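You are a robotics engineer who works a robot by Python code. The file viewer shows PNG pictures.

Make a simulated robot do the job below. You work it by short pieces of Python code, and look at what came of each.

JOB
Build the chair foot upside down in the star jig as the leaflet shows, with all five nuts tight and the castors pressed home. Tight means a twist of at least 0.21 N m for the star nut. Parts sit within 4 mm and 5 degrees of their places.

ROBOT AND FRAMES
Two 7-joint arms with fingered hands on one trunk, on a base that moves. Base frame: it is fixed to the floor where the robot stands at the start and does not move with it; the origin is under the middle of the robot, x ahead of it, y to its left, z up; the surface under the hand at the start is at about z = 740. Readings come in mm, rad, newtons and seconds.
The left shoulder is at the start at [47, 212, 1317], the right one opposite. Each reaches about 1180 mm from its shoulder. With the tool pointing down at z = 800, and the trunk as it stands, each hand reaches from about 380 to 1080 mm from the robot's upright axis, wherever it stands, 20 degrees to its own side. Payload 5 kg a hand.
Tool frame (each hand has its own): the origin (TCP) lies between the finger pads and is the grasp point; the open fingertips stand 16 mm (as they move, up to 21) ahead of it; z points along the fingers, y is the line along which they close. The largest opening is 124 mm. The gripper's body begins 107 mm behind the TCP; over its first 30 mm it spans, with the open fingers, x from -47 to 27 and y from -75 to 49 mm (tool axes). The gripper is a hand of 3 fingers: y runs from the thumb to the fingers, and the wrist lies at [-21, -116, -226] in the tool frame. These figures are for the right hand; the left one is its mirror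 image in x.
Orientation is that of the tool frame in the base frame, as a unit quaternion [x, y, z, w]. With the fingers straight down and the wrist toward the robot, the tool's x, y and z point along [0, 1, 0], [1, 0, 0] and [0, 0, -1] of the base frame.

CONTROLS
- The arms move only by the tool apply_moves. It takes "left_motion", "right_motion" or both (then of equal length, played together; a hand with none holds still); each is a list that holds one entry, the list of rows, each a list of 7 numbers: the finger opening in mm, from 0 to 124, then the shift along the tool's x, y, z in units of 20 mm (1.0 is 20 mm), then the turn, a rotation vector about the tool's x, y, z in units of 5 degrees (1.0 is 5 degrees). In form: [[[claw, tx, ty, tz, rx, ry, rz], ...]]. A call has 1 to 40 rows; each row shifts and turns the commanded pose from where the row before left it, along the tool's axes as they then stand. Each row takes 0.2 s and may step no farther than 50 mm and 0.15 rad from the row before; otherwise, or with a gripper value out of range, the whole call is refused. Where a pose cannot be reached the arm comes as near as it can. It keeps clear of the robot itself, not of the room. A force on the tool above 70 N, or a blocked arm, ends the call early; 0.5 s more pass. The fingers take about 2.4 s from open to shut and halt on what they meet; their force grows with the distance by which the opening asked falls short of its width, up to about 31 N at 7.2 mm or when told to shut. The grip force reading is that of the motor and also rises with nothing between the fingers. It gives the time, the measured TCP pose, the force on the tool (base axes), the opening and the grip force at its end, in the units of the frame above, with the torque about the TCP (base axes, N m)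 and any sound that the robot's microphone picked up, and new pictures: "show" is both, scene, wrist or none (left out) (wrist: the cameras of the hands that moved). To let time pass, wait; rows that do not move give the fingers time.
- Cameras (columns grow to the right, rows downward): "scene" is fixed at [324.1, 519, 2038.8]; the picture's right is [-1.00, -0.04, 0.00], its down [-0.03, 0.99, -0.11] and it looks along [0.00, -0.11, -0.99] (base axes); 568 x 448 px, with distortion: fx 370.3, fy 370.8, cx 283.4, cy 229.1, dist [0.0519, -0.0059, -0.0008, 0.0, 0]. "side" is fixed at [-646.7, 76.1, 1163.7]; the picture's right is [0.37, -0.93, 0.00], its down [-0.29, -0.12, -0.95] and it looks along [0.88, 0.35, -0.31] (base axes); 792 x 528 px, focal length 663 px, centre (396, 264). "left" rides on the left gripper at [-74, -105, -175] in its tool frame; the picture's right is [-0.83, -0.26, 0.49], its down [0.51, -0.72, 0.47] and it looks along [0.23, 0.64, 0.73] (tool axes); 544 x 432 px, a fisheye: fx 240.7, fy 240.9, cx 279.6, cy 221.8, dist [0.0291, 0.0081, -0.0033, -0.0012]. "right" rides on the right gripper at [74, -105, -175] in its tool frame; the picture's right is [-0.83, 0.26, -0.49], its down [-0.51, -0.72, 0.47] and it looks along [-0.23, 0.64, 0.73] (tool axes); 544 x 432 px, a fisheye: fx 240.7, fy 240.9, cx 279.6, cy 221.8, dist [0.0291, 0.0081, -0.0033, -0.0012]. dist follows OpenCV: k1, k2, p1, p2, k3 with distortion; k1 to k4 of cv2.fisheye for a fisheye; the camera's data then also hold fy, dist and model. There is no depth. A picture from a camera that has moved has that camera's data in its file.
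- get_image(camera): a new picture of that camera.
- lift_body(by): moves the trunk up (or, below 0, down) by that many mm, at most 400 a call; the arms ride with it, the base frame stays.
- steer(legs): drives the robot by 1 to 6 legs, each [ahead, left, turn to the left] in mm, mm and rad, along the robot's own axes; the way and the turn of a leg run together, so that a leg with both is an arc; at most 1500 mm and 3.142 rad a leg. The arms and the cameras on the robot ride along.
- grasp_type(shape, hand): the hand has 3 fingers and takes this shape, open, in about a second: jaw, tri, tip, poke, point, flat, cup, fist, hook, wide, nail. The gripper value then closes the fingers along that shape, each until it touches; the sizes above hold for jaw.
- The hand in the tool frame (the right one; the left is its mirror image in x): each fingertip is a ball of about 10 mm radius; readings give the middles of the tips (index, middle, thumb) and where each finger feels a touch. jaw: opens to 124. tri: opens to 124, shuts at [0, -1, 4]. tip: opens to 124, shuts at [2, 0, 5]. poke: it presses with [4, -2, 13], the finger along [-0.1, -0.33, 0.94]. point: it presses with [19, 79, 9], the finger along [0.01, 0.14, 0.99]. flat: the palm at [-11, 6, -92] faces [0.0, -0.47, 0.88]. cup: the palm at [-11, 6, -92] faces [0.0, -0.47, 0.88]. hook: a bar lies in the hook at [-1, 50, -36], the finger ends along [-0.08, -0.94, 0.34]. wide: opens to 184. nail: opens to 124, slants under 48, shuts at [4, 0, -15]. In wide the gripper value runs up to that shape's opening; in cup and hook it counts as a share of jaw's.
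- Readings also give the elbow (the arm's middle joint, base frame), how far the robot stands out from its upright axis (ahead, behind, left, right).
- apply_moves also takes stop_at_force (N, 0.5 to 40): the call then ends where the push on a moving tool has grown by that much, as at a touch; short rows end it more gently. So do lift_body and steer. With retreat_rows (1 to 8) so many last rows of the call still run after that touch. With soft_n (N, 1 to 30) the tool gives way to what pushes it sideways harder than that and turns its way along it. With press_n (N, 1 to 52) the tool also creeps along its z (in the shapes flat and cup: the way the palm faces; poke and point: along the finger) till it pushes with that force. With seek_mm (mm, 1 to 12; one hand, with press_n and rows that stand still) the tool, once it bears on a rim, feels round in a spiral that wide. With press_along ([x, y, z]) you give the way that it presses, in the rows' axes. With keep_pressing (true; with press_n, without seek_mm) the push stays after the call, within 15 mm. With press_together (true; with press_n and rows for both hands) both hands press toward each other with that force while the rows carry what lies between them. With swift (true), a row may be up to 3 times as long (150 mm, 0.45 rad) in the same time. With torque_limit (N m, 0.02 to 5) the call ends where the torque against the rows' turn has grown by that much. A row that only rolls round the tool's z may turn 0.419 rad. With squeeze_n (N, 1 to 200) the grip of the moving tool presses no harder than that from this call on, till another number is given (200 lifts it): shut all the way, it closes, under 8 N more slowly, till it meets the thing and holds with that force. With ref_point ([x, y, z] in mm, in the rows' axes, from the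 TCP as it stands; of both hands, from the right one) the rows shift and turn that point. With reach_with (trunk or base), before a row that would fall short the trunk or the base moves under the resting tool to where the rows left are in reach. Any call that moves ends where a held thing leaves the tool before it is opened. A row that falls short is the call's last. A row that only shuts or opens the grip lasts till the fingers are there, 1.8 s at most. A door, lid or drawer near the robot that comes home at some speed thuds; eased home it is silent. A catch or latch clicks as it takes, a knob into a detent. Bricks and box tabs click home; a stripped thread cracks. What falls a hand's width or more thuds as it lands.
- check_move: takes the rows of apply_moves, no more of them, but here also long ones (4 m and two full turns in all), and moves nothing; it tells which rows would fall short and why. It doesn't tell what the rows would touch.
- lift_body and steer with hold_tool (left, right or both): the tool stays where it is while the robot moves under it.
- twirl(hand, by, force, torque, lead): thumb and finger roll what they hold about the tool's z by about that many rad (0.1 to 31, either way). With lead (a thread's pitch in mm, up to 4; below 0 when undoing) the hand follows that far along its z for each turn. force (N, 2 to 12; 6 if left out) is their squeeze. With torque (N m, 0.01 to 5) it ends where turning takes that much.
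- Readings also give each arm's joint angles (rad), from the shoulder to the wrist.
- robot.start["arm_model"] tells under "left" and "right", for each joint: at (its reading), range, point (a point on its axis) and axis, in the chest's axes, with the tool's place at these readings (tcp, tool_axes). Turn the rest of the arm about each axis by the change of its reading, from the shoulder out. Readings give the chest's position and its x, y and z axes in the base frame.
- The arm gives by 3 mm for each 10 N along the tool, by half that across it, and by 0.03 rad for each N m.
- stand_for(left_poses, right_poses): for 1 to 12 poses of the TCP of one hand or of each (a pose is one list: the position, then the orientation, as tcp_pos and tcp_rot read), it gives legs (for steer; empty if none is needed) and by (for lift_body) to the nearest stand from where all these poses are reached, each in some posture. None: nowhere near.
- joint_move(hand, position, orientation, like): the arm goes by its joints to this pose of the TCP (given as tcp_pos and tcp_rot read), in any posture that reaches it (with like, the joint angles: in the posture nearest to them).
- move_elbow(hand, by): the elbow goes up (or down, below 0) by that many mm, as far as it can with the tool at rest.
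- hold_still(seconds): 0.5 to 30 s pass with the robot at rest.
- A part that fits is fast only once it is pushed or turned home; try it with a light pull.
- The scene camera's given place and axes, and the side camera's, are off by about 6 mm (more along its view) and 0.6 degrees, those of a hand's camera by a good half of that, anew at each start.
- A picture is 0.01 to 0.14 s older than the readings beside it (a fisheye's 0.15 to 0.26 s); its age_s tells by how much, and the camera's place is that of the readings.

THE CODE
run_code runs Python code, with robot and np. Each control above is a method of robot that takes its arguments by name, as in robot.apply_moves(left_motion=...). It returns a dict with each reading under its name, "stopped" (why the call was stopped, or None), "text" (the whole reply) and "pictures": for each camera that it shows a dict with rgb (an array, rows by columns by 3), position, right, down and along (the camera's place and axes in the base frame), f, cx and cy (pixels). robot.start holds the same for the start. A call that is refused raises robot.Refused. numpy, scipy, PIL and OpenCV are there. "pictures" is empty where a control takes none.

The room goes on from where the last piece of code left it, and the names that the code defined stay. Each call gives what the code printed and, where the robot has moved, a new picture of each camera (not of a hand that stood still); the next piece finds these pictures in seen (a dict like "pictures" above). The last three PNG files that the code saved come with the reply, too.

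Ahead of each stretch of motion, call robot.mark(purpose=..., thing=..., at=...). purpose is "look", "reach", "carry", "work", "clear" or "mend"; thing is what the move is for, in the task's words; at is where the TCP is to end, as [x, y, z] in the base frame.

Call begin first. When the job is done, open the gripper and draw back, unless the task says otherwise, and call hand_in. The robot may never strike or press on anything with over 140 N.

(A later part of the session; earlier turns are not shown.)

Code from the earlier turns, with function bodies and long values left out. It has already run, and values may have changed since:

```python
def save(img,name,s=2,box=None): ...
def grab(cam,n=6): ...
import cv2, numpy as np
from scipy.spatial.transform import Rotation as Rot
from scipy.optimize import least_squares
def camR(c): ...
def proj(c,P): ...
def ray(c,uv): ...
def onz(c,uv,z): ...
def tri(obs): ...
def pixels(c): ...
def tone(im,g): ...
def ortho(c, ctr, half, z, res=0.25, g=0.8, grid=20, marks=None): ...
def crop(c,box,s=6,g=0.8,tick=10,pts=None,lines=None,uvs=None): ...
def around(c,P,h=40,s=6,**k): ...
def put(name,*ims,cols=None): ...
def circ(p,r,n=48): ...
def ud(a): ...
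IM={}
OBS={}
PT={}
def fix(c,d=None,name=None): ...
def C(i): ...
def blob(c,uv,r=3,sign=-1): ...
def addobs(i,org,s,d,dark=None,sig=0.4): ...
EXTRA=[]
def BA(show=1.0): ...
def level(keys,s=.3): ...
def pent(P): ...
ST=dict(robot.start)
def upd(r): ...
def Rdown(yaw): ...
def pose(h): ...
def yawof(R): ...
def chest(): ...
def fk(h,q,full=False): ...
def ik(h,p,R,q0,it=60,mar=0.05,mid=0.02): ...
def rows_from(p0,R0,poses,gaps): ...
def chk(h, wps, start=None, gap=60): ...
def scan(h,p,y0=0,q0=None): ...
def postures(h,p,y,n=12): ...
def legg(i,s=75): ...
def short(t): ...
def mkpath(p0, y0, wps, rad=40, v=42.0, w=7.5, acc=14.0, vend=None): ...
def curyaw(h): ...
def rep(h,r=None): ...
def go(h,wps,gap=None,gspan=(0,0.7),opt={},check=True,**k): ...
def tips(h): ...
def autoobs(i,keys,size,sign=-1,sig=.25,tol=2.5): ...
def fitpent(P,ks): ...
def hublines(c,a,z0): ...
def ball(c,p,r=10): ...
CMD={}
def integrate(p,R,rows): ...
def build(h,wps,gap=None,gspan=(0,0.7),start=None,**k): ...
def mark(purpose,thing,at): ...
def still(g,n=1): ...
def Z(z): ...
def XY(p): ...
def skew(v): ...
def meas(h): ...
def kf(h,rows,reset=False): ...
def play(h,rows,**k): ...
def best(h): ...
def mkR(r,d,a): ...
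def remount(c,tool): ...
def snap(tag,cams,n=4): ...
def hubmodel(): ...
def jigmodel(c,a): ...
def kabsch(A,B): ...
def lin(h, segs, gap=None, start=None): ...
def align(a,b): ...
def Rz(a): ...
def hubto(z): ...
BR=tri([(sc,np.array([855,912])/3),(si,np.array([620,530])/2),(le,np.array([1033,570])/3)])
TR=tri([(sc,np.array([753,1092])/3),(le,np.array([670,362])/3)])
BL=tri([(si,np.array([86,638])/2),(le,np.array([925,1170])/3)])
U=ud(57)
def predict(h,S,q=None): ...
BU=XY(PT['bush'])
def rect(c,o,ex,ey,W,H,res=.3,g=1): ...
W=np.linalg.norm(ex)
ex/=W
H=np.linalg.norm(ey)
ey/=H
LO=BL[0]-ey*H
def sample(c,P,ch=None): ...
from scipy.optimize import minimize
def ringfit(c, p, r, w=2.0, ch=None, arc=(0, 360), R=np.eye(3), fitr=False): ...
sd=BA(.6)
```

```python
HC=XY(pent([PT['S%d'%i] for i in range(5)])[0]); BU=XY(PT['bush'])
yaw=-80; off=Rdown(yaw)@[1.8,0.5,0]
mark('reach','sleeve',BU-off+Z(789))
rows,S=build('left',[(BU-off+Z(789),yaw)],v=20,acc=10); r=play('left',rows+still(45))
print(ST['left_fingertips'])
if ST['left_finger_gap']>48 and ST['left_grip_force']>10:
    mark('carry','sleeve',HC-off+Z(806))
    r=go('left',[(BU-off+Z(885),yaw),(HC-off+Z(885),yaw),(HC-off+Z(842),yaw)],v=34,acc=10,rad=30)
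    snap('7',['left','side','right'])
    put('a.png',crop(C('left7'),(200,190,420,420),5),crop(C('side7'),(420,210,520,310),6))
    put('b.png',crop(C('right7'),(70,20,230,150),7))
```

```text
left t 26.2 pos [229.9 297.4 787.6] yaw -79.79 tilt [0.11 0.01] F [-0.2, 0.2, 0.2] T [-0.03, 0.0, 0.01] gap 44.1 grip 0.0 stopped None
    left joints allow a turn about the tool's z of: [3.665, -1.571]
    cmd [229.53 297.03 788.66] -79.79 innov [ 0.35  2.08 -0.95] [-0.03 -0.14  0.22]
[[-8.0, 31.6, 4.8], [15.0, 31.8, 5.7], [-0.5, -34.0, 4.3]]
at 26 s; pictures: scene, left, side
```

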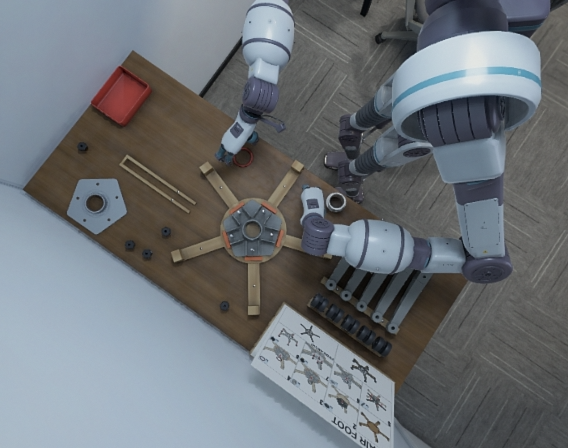

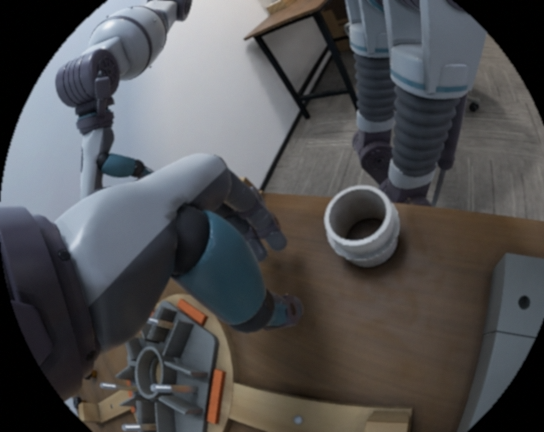

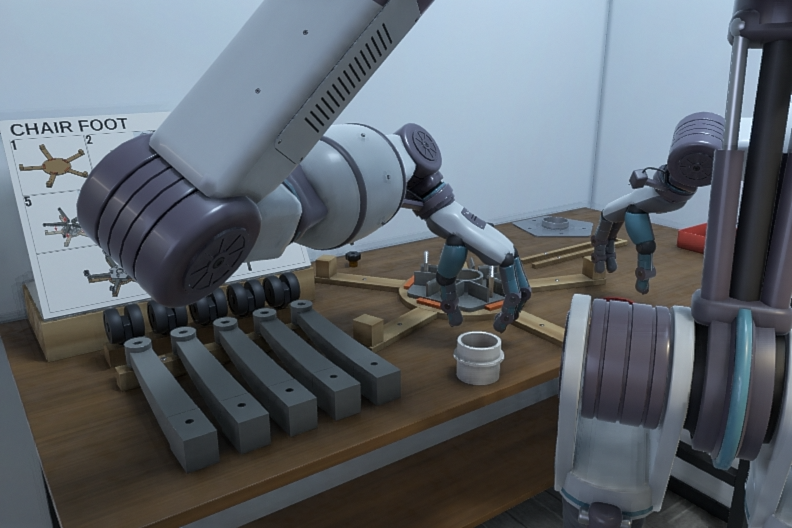

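```python
snap('7',['left','side','scene'])
def tipsat(c,T): p,R=c['tool']; return p+np.array(T)@R.T
T6=[[-8.0, 47.9, 4.6], [15.9, 48.3, 5.0], [-0.6, -49.4, 3.8]]; T7=ST['left_fingertips']
ims=[]
for i,T in(('6',T6),('7',T7)):
    c=C('left'+i); tp=tipsat(c,T)
    ims.append(crop(c,(220,180,350,360),5,lines=[ball(c,p) for p in tp]+[circ(PT['bush'],29)]))
    c=C('side'+i); ims.append(crop(c,(430,240,550,390),6,lines=[ball(c,p) for p in tp]+[circ(PT['bush'],29)]))
put('a.png',*ims[:2]); put('b.png',*ims[2:])
p0=onz(C('scene7'),[336,201],791); ob=[]
for i in ['left7','side7','scene7']:
    q,rr,s=ringfit(C(i),p0,26.7,2.3,fitr=True); print(i,q,rr,s); ob.append((C(i),proj(C(i),q)))
print(tri(ob)); B2=tri(ob)[0]; print(B2@U)
print(onz(C('left7'),[[300,196],[440,209]],740)@U)
```

```text
left7 [146.61 274.43 791.  ] 27.456684282876097 116.70934295654297
side7 [145.32 274.01 791.  ] 27.114786112756956 116.99296569824219
scene7 [146.3  273.96 791.  ] 27.425961821636132 97.98023986816406
(array([146.41, 274.1 , 790.57]), [array([ 0.2, -0.1]), array([ 0.1, -0. ]), array([-0.1,  0.1])])
309.61469157779965
[267.67 267.39]
at 26 s; pictures: a.png, b.png
```

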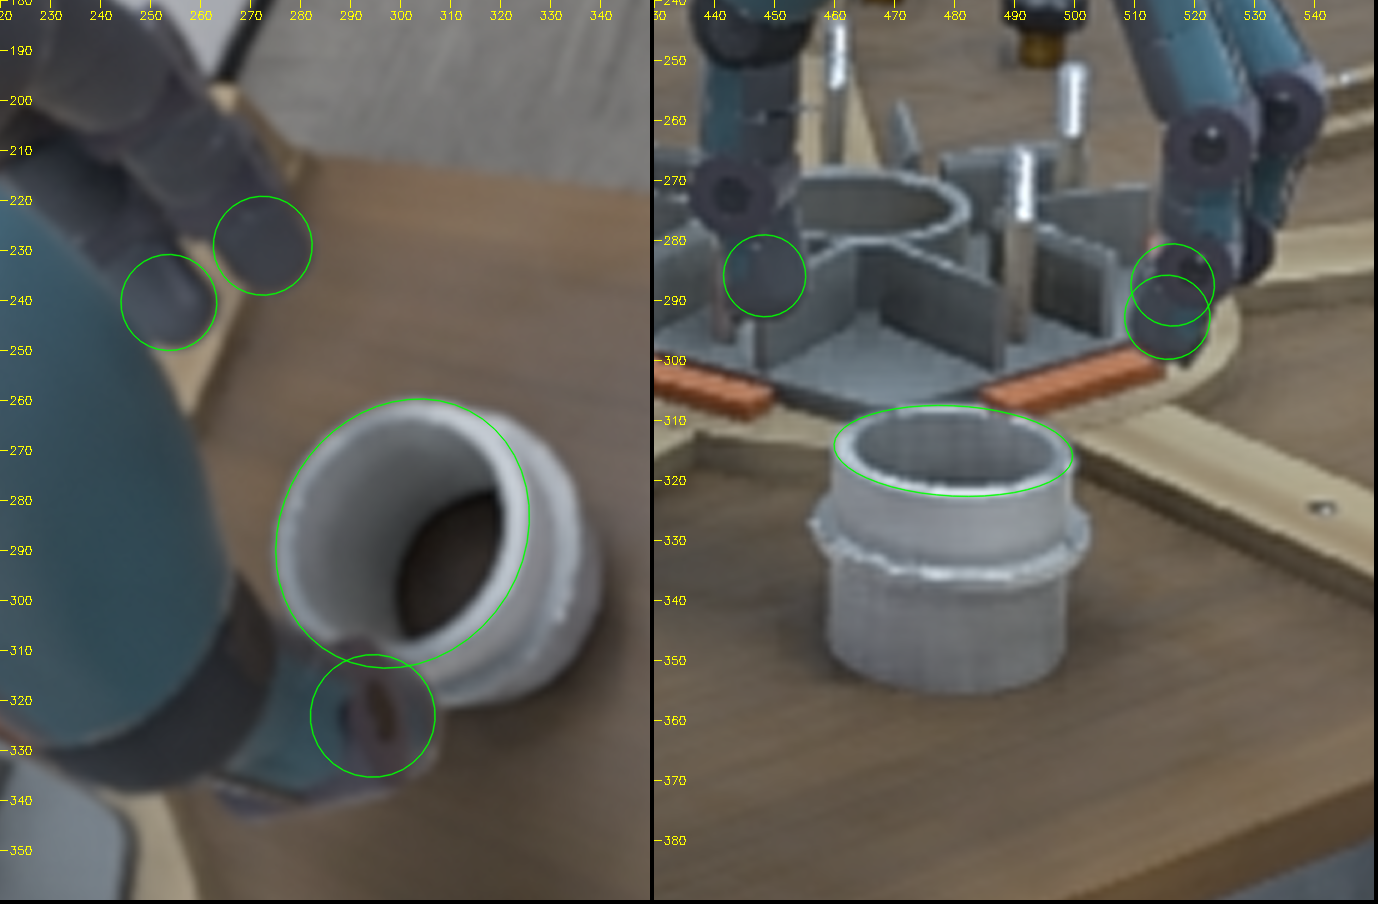

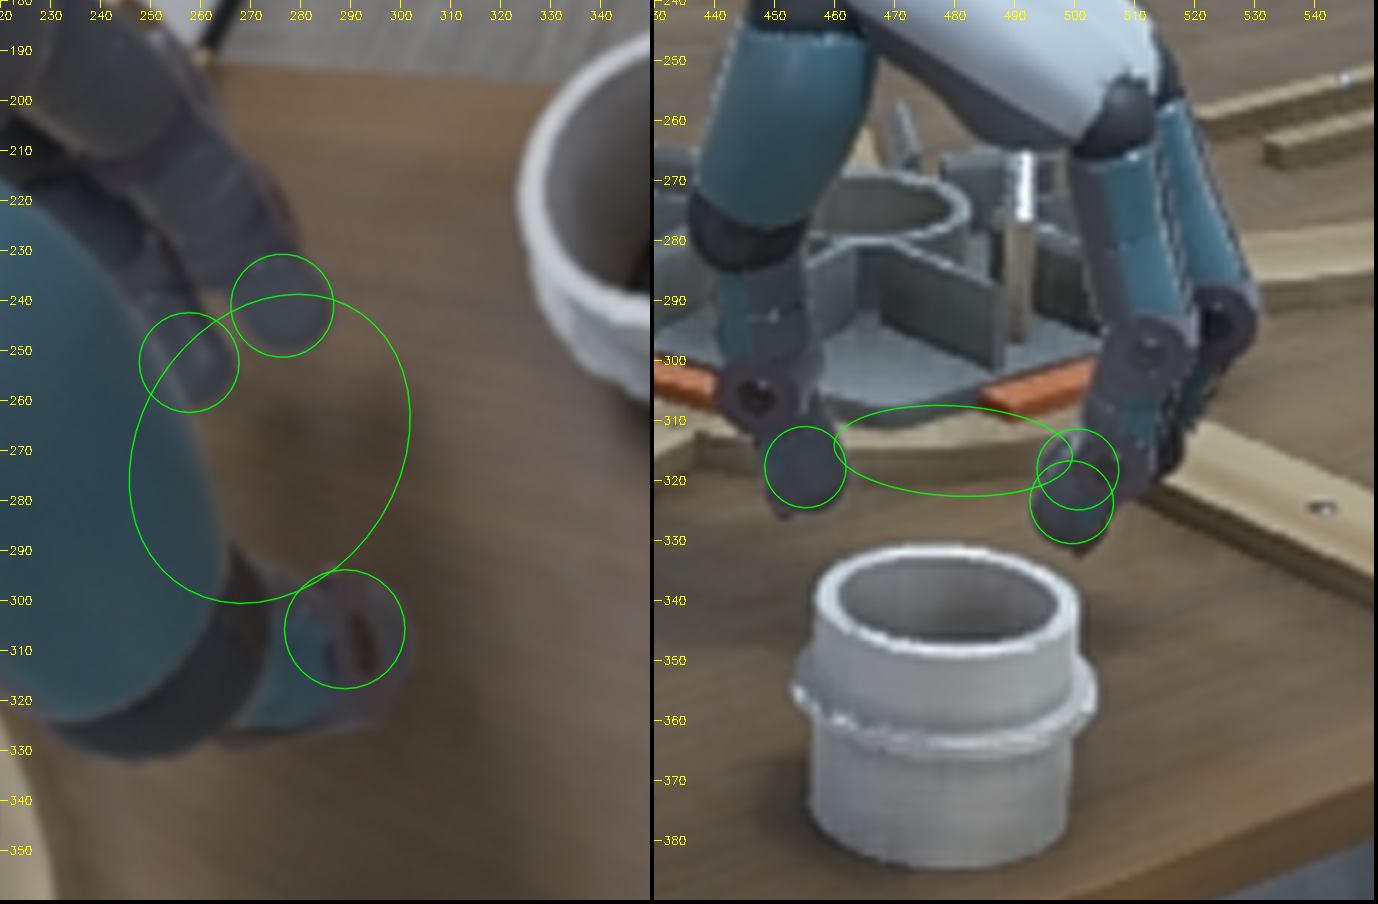

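```python
yaw=-95; off=Rdown(yaw)@[-2.5,-25.3,0]; G=XY(B2)-off; print(G)
p=CMD['left'][0]
rows,S=build('left',[(XY(p)+Z(830),-82),(G+Z(830),yaw),(G+Z(789),yaw)],gap=24,gspan=(0.1,.6),v=25,acc=10,rad=20)
print(robot.check_move(left_motion=[rows])['text'])
o2=Rdown(-86)@[-2.5,-25.3,0]
print(chk('left',[(G+Z(830),yaw),(G+Z(789),yaw),(G+Z(840),yaw),(G+Z(885)+[120,50,0],yaw),(HC-o2+Z(885),-86),(HC-o2+Z(806),-86)]))
for o in predict('left',S)[::2]: print(o[0],o[1],o[2],round(o[3],1))
```

```text
[146.69 248.67   0.  ]
every row is in reach
left fingertips at the last pose, as now bent (base frame): [[136.0, 219.0, 782.0], [159.0, 217.0, 782.0], [150.0, 284.0, 783.0]]
every row is in reach
left fingertips at the last pose, as now bent (base frame): [[428.0, 322.0, 800.0], [451.0, 323.0, 800.0], [432.0, 388.0, 801.0]]
[-0.51  0.54  0.24  2.25  1.19 -1.41 -1.28] [-209.    465.66 1030.18] [ 231.07  414.7  1021.  ] 0.0
[-0.54  0.6   0.25  2.32  1.23 -1.43 -1.25] [-210.38  488.5  1049.08] [ 224.98  406.18 1054.02] 0.0
[-0.62  0.62  0.21  2.39  1.21 -1.41 -1.31] [-230.33  498.3  1072.33] [ 196.21  379.49 1055.44] 0.0
[-0.65  0.64  0.14  2.38  1.17 -1.37 -1.38] [-239.68  500.87 1082.44] [ 178.07  362.09 1031.79] 0.0
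[-0.65  0.65  0.1   2.34  1.16 -1.33 -1.39] [-236.12  504.03 1082.58] [ 178.07  362.09 1014.44] 0.0
at 26 s; pictures: scene, side
```

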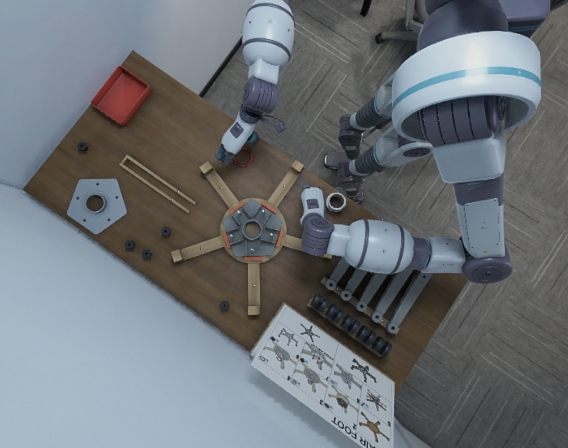

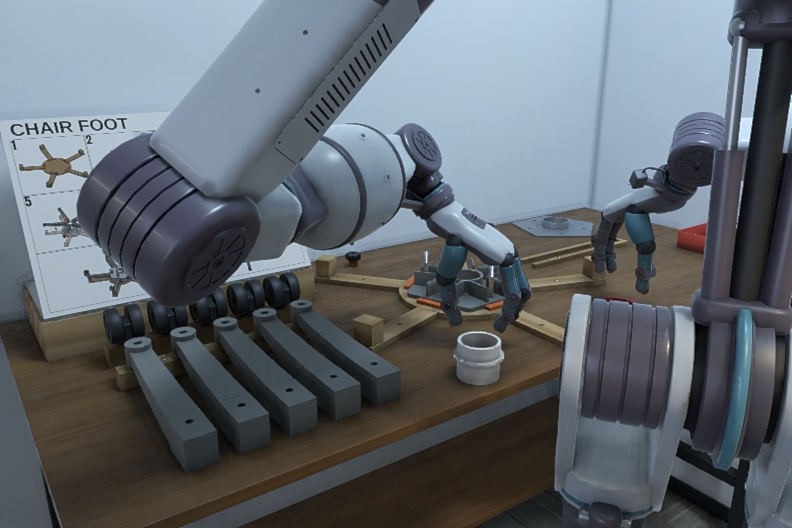

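```python
mark('mend','sleeve',G+Z(789))
r=play('left',rows+still(24,1))
r=play('left',still(0,2),squeeze_n=10)
print(ST['left_fingertips'])
snap('8',['left','side'])
put('a.png',crop(C('left8'),(200,190,420,420),4),crop(C('side8'),(430,270,550,400),7))
```

```text
left t 28.7 pos [146.6 251.8 787.3] yaw -94.70 tilt [-0.21  0.47] F [0.8, 1.3, -0.5] T [-0.03, 0.0, -0.03] gap 23.6 grip 0.0 stopped None
    left joints allow a turn about the tool's z of: [3.491, -1.571]
    cmd [146.72 249.66 788.54] -94.70 innov [-0.12  3.13 -0.98] [0.38 0.17 0.27]
left t 30.3 pos [146.5 251.9 787.3] yaw -94.70 tilt [-0.21  0.35] F [-0.5, -0.2, -0.5] T [-0.02, 0.02, -0.01] gap 0.0 grip 9.9 stopped None
    left_mean force: [-0.14, 0.14, 0.32] | left_touch: [[-5.9, 1.3, 4.8], [12.1, 1.1, 6.8], [-2.0, 0.3, 3.8]] | right_mean force: [0.03, 0.05, 0.07] | left joints allow a turn about the tool's z of: [3.491, -1.571]
    cmd [146.69 250.26 788.35] -94.70 innov [-0.25  2.29 -0.5 ] [0.23 0.13 0.21]
[[-8.3, 8.4, 5.1], [15.7, 8.2, 4.9], [-0.1, -8.3, 3.5]]
at 30 s; pictures: scene, left, side, a.png
```

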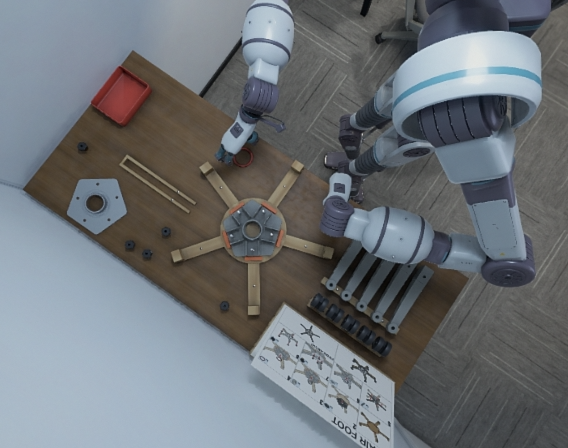

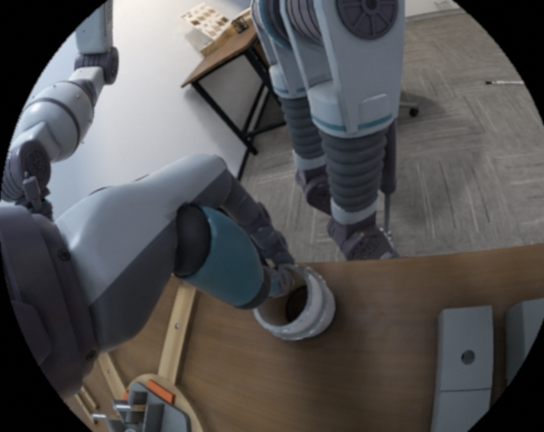

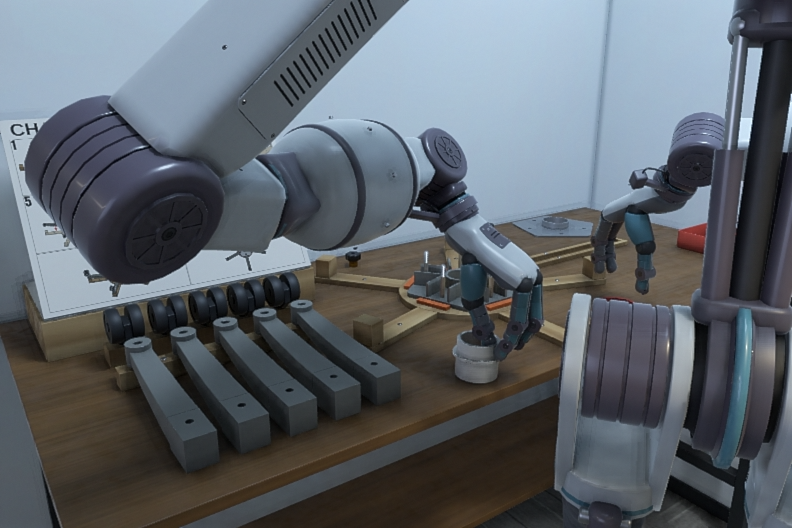

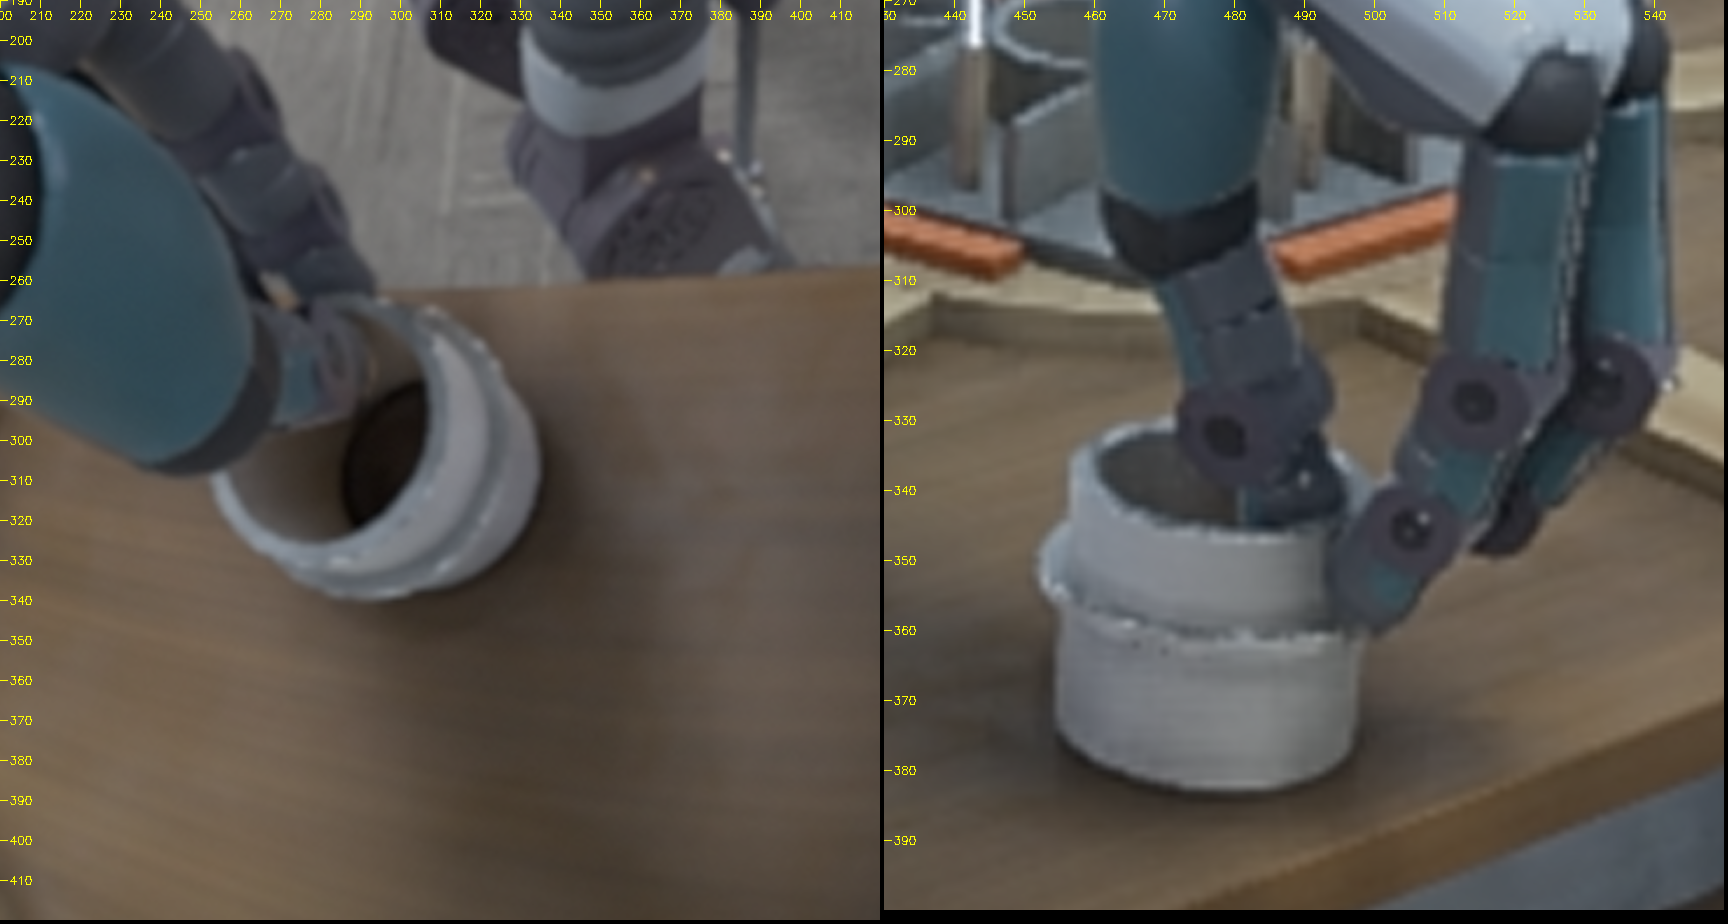

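```python
p=CMD['left'][0]; T=HC-o2
mark('carry','sleeve',T+Z(806))
r=go('left',[(XY(p)+Z(845),-95),(XY(p)+Z(888)+[120,50,0],-92),(T+Z(888),-86),(T+Z(842),-86)],v=32,acc=9,rad=[30,60,25])
print(ST['left_fingertips'])
snap('9',['left','side','right'])
put('a.png',crop(C('left9'),(200,220,400,420),5),crop(C('side9'),(420,210,520,310),8))
put('b.png',crop(C('right9'),(90,20,210,140),8))
```

```text
left t 33.8 pos [434.3 353.4 841.8] yaw -85.99 tilt [-0.    0.11] F [0.5, 0.6, -0.1] T [0.02, -0.02, 0.0] gap 0.0 grip 10.2 stopped None
    left_touch: [[-7.2, 1.3, 5.1], [12.1, 0.2, 3.9], [-2.1, 0.9, 2.4]] | left joints allow a turn about the tool's z of: [2.443, -1.92]
    cmd [433.88 354.09 842.04] -85.99 innov [-0.18 -0.32  0.02] [ 0.06 -0.05  0.02]
[[-9.8, 7.8, 5.3], [16.2, 6.9, 3.9], [-0.1, -8.3, 3.5]]
at 34 s; pictures: scene, left, side, a.png, b.png
```

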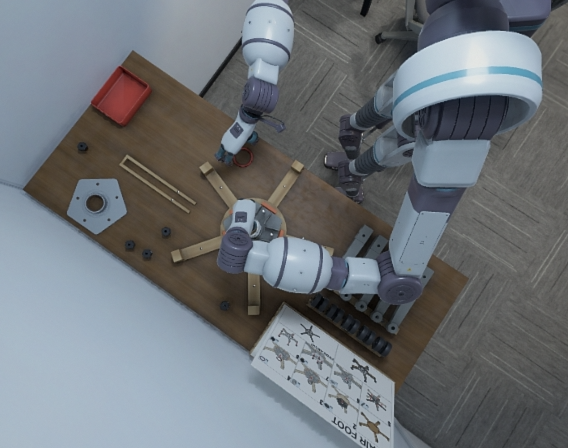

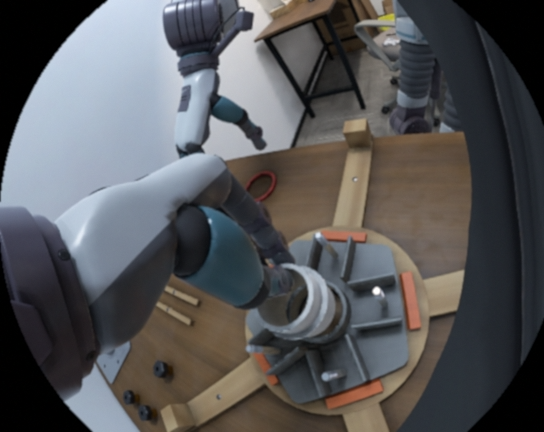

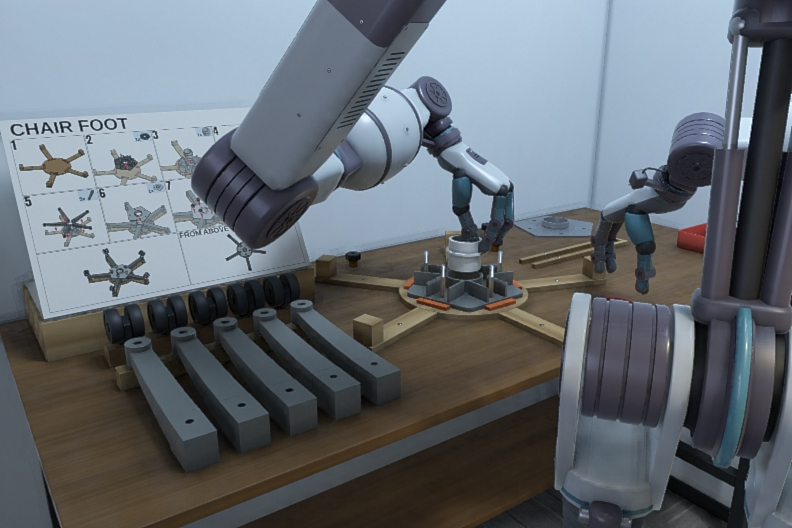

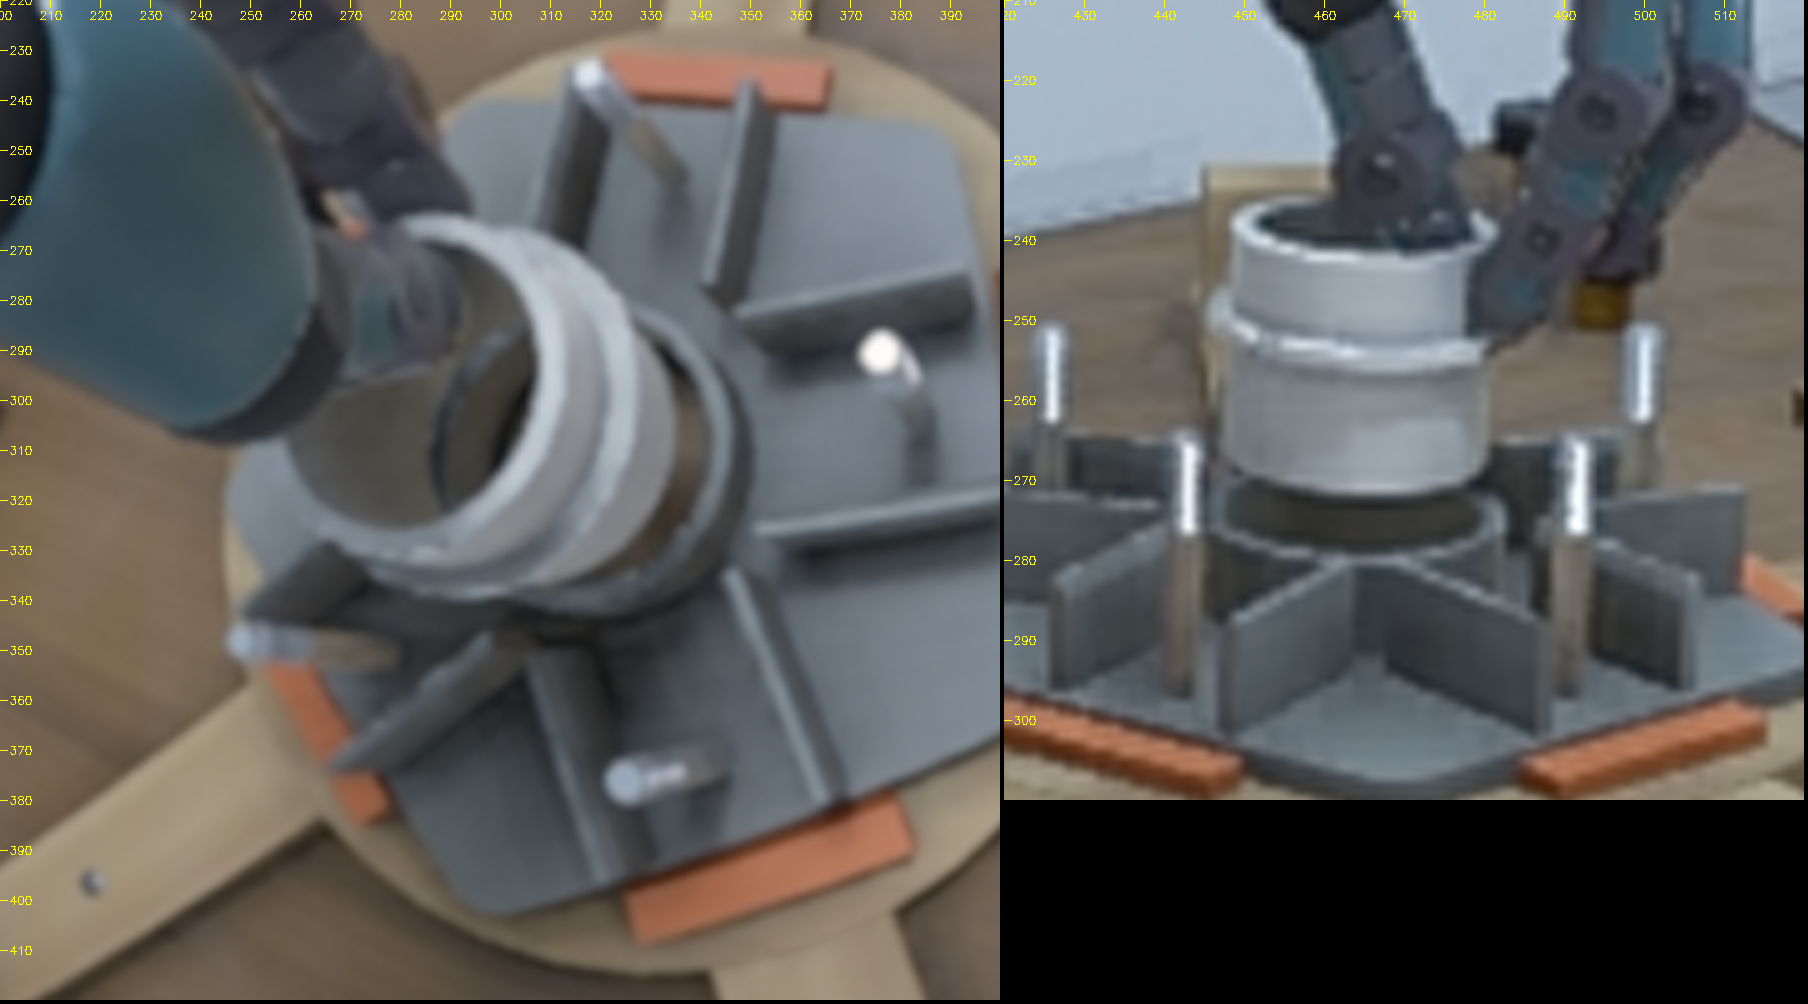

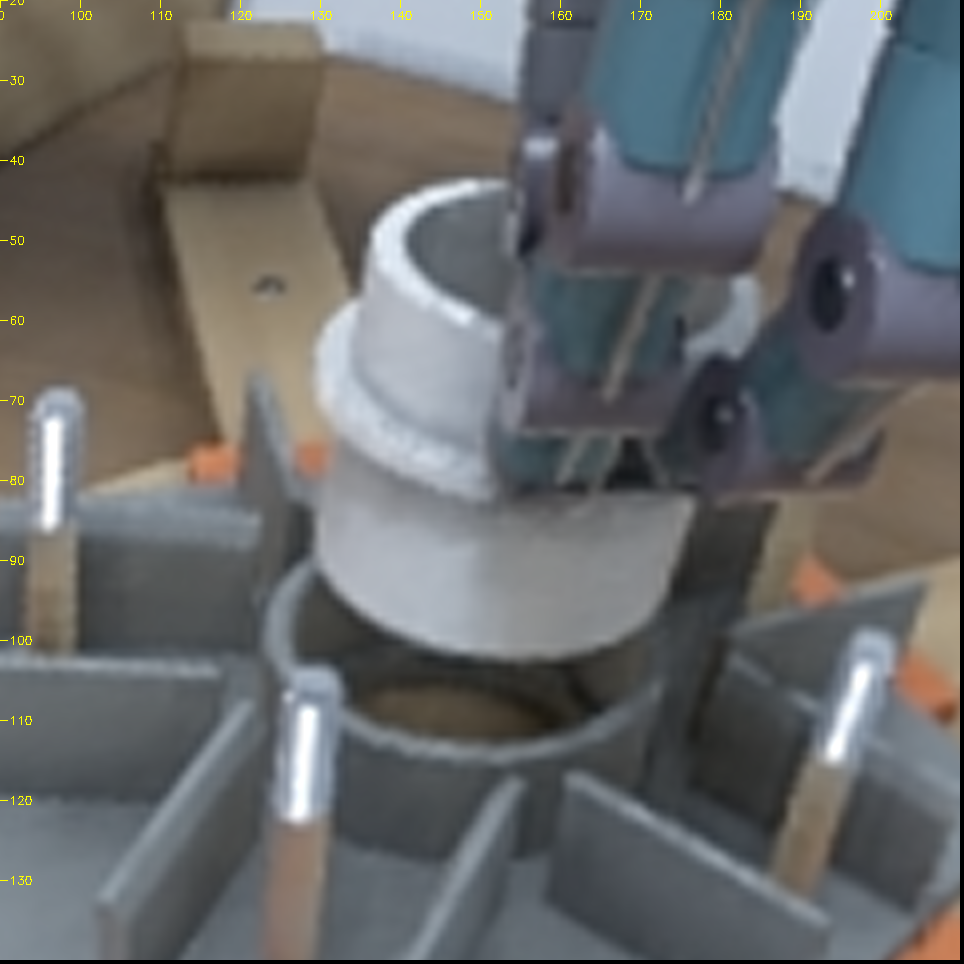

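```python
def locate(i,obs,verbose=True):
    # refine this one picture's camera on known points
    c=C(i); base=dict(c); base.pop('raw')
    P=np.array([PT[k] if isinstance(k,str) else k for k,uv in obs]); UV=np.array([uv for k,uv in obs])
    f=lambda d: np.r_[((proj(fix(base,d),P)-UV)/.3).ravel(),d/np.array([.7]*3+[.0015]*3)]
    s=least_squares(f,np.zeros(6),x_scale=[1,1,1,.002,.002,.002]); o=fix(base,s.x); o.pop('raw')
    if verbose: print(i,'shift',s.x[:3],np.degrees(s.x[3:]),'res',np.abs(s.fun[:-6]*.3).max().round(2))
    return o
def pk(org,s,L,dx=0): return [np.array(org)+(np.array(p)-[dx,0])/s for p in L]
def tiltR(x): return Rot.from_rotvec([x[0],x[1],0]).as_matrix()
def cdist(c,P,uvs):
    q=proj(c,P); a,b=q[:-1],q[1:]; out=[]
    for u in uvs:
        t=np.clip(((u-a)*(b-a)).sum(1)/((b-a)**2).sum(1),0,1); d=a+(b-a)*t[:,None]-u; n=np.linalg.norm(d,axis=1); j=n.argmin()
        e=b[j]-a[j]; out.append(n[j]*np.sign(e[0]*d[j,1]-e[1]*d[j,0]))
    return np.array(out)
addobs('left9',(200,220),5,dict(S3=(590,75),S4=(879,353),S0=(627,781),S1=(243,642),J1=(92,882)),sig=.3)
addobs('right9',(90,20),8,dict(S4=(58,403),S3=(314,686),S2=(870,645),J0=(269,286)),sig=.4)
def loc(i): return locate(i,[(k,OBS[(ii,k)][0]) for ii,k in OBS if ii==i and k in PT])
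cl,cr,cs=loc('left9'),loc('right9'),C('side9')
E=[(cl,'to',pk((200,220),5,[(430,214),(500,252),(545,320),(558,380),(545,450),(500,520),(420,556)])),
   (cl,'ti',pk((200,220),5,[(450,247),(510,310),(527,380),(510,450),(460,505),(390,530),(330,515)])),
   (cl,'bo',pk((200,220),5,[(660,365),(674,420),(668,475),(640,525),(600,562)])),
   (cl,'bi',pk((200,220),5,[(520,318),(470,355),(440,405),(430,460),(440,515)])),
   (cs,'bo',pk((420,210),8,[(1235,465),(1290,485),(1360,494),(1430,490),(1475,475)],1004)),
   (cs,'to',pk((420,210),8,[(1231,222),(1270,202),(1320,198),(1300,252),(1400,261)],1004)),
   (cr,'bo',pk((90,20),8,[(325,575),(380,622),(450,650),(530,659),(600,648),(650,617)])),
   (cr,'to',pk((90,20),8,[(370,250),(410,198),(470,180),(758,310)])),
   (cr,'ti',pk((90,20),8,[(405,245),(440,205),(490,195),(440,290),(490,318)]))]
def bushc(x):
    R=tiltR(x[3:5]); ro,ri,h=x[5:8]
    return {k:circ(Z(z),r,96)@R.T+x[:3] for k,(r,z) in dict(to=(ro,h),ti=(ri,h),bo=(ro,0),bi=(ri,0)).items()}
f=lambda x: np.concatenate([cdist(c,bushc(x)[k],u) for c,k,u in E])
s=least_squares(f,[429,379,794,0,0,29,24.5,51],x_scale=[1,1,1,.02,.02,1,1,1],loss='soft_l1',f_scale=.5); xb=s.x
print(xb,np.degrees(xb[3:5]),np.sqrt((s.fun**2).mean()),HC)
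L=list(bushc(xb).values())+[circ(HC+Z(780.5),29.6),circ(HC+Z(780.5),34)]
put('a.png',crop(cl,(230,240,370,360),6,lines=L),crop(cr,(110,30,200,130),7,lines=L))
```

```text
left9 shift [-1.05 -1.64 -0.75] [ 0.05 -0.05  0.03] res 0.42
right9 shift [ 0.02 -0.38 -0.35] [ 0.03 -0.02  0.  ] res 0.18
[431.67 379.17 795.86   0.     0.04  28.99  24.34  52.22] [0.17 2.08] 0.9465286211691409 [429.67 379.23   0.  ]
at 34 s; pictures: a.png
```

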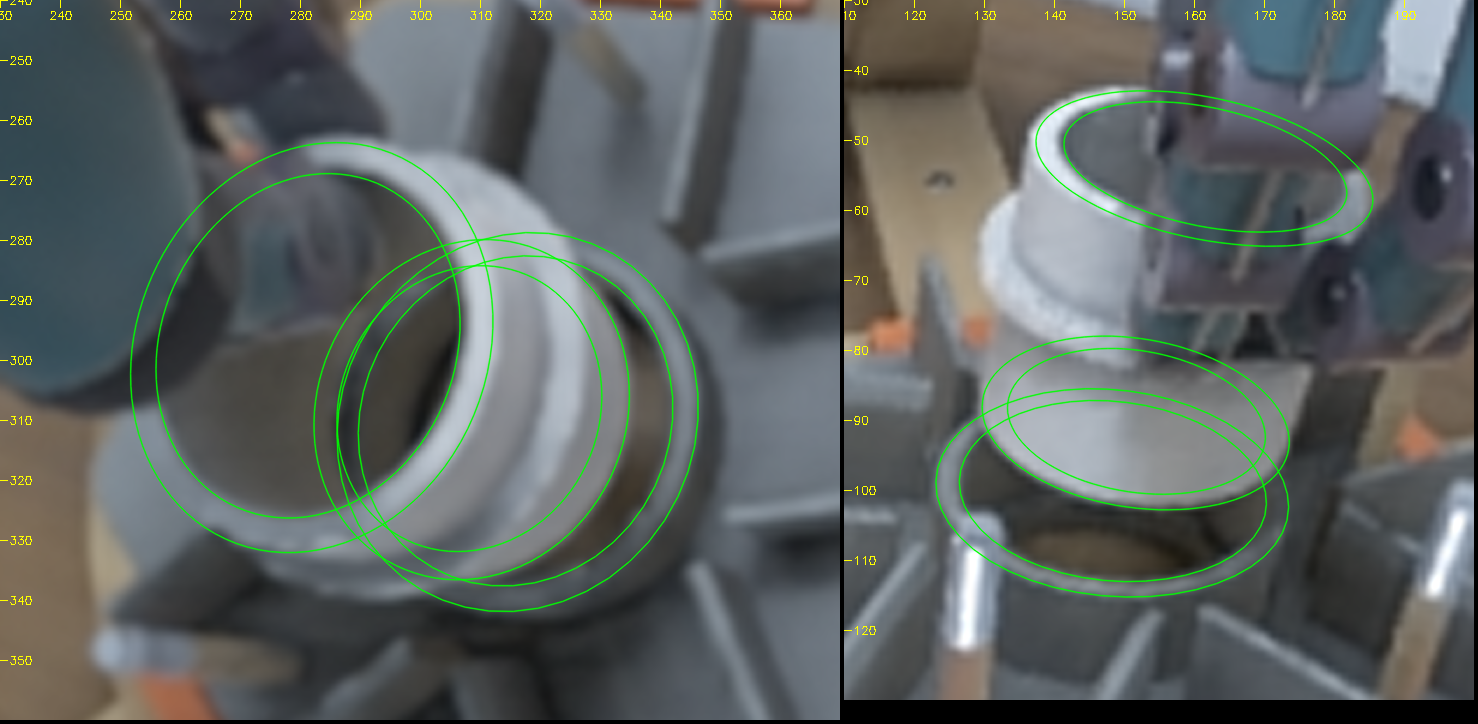

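```python
E=[e for e in E if e[1]!='bi']
s=least_squares(f,xb,x_scale=[1,1,1,.02,.02,1,1,1],loss='soft_l1',f_scale=.5); xb=s.x
print(xb,np.degrees(xb[3:5]),np.sqrt((s.fun**2).mean()))
dR=tiltR(xb[3:5]).T; p,Rt=CMD['left']
to=lambda z: HC+Z(z)+dR@(p-xb[:3])
mark('carry','sleeve',to(757))
rows=lin('left',[(to(786),dR@Rt,3),(to(753),dR@Rt,8)])
r=play('left',rows,stop_at_force=4)
print('bottom z',pose('left')[0][2]-(to(0)[2]))
snap('10',['left','side','right'])
put('a.png',crop(C('left10'),(200,220,400,420),4),crop(C('side10'),(420,230,520,310),8))
put('b.png',crop(C('right10'),(90,40,210,140),8))
```

```text
[431.37 379.5  795.12   0.     0.04  28.55  23.89  52.83] [0.15 2.21] 0.8880743690618761
left t 36.5 pos [429.7 352.7 808. ] yaw -86.11 tilt [ 2.08 -0.39] F [0.3, -0.4, 0.3] T [0.01, 0.04, -0.02] gap 0.0 grip 10.5 stopped stopped in row 11 (left hand): the force on the tool changed by as much as was asked; the commanded pose now lies on the row's line, as far along as the tool got
    left_touch: [[-7.0, 0.3, 4.9], [12.7, -0.1, 4.9], [-1.5, -0.5, 3.2]] | left joints allow a turn about the tool's z of: [2.443, -1.745] | stopped in row 11 (left hand): the force on the tool changed by as much as was asked; the commanded pose now lies on the row's line, as far along as the tool got
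    cmd [429.46 353.47 807.6 ] -86.11 innov [-0.9  -0.48  7.55] [-0.2   0.14 -0.02]
bottom z 760.9501111009554
at 36 s; pictures: scene, left, side, a.png, b.png
```

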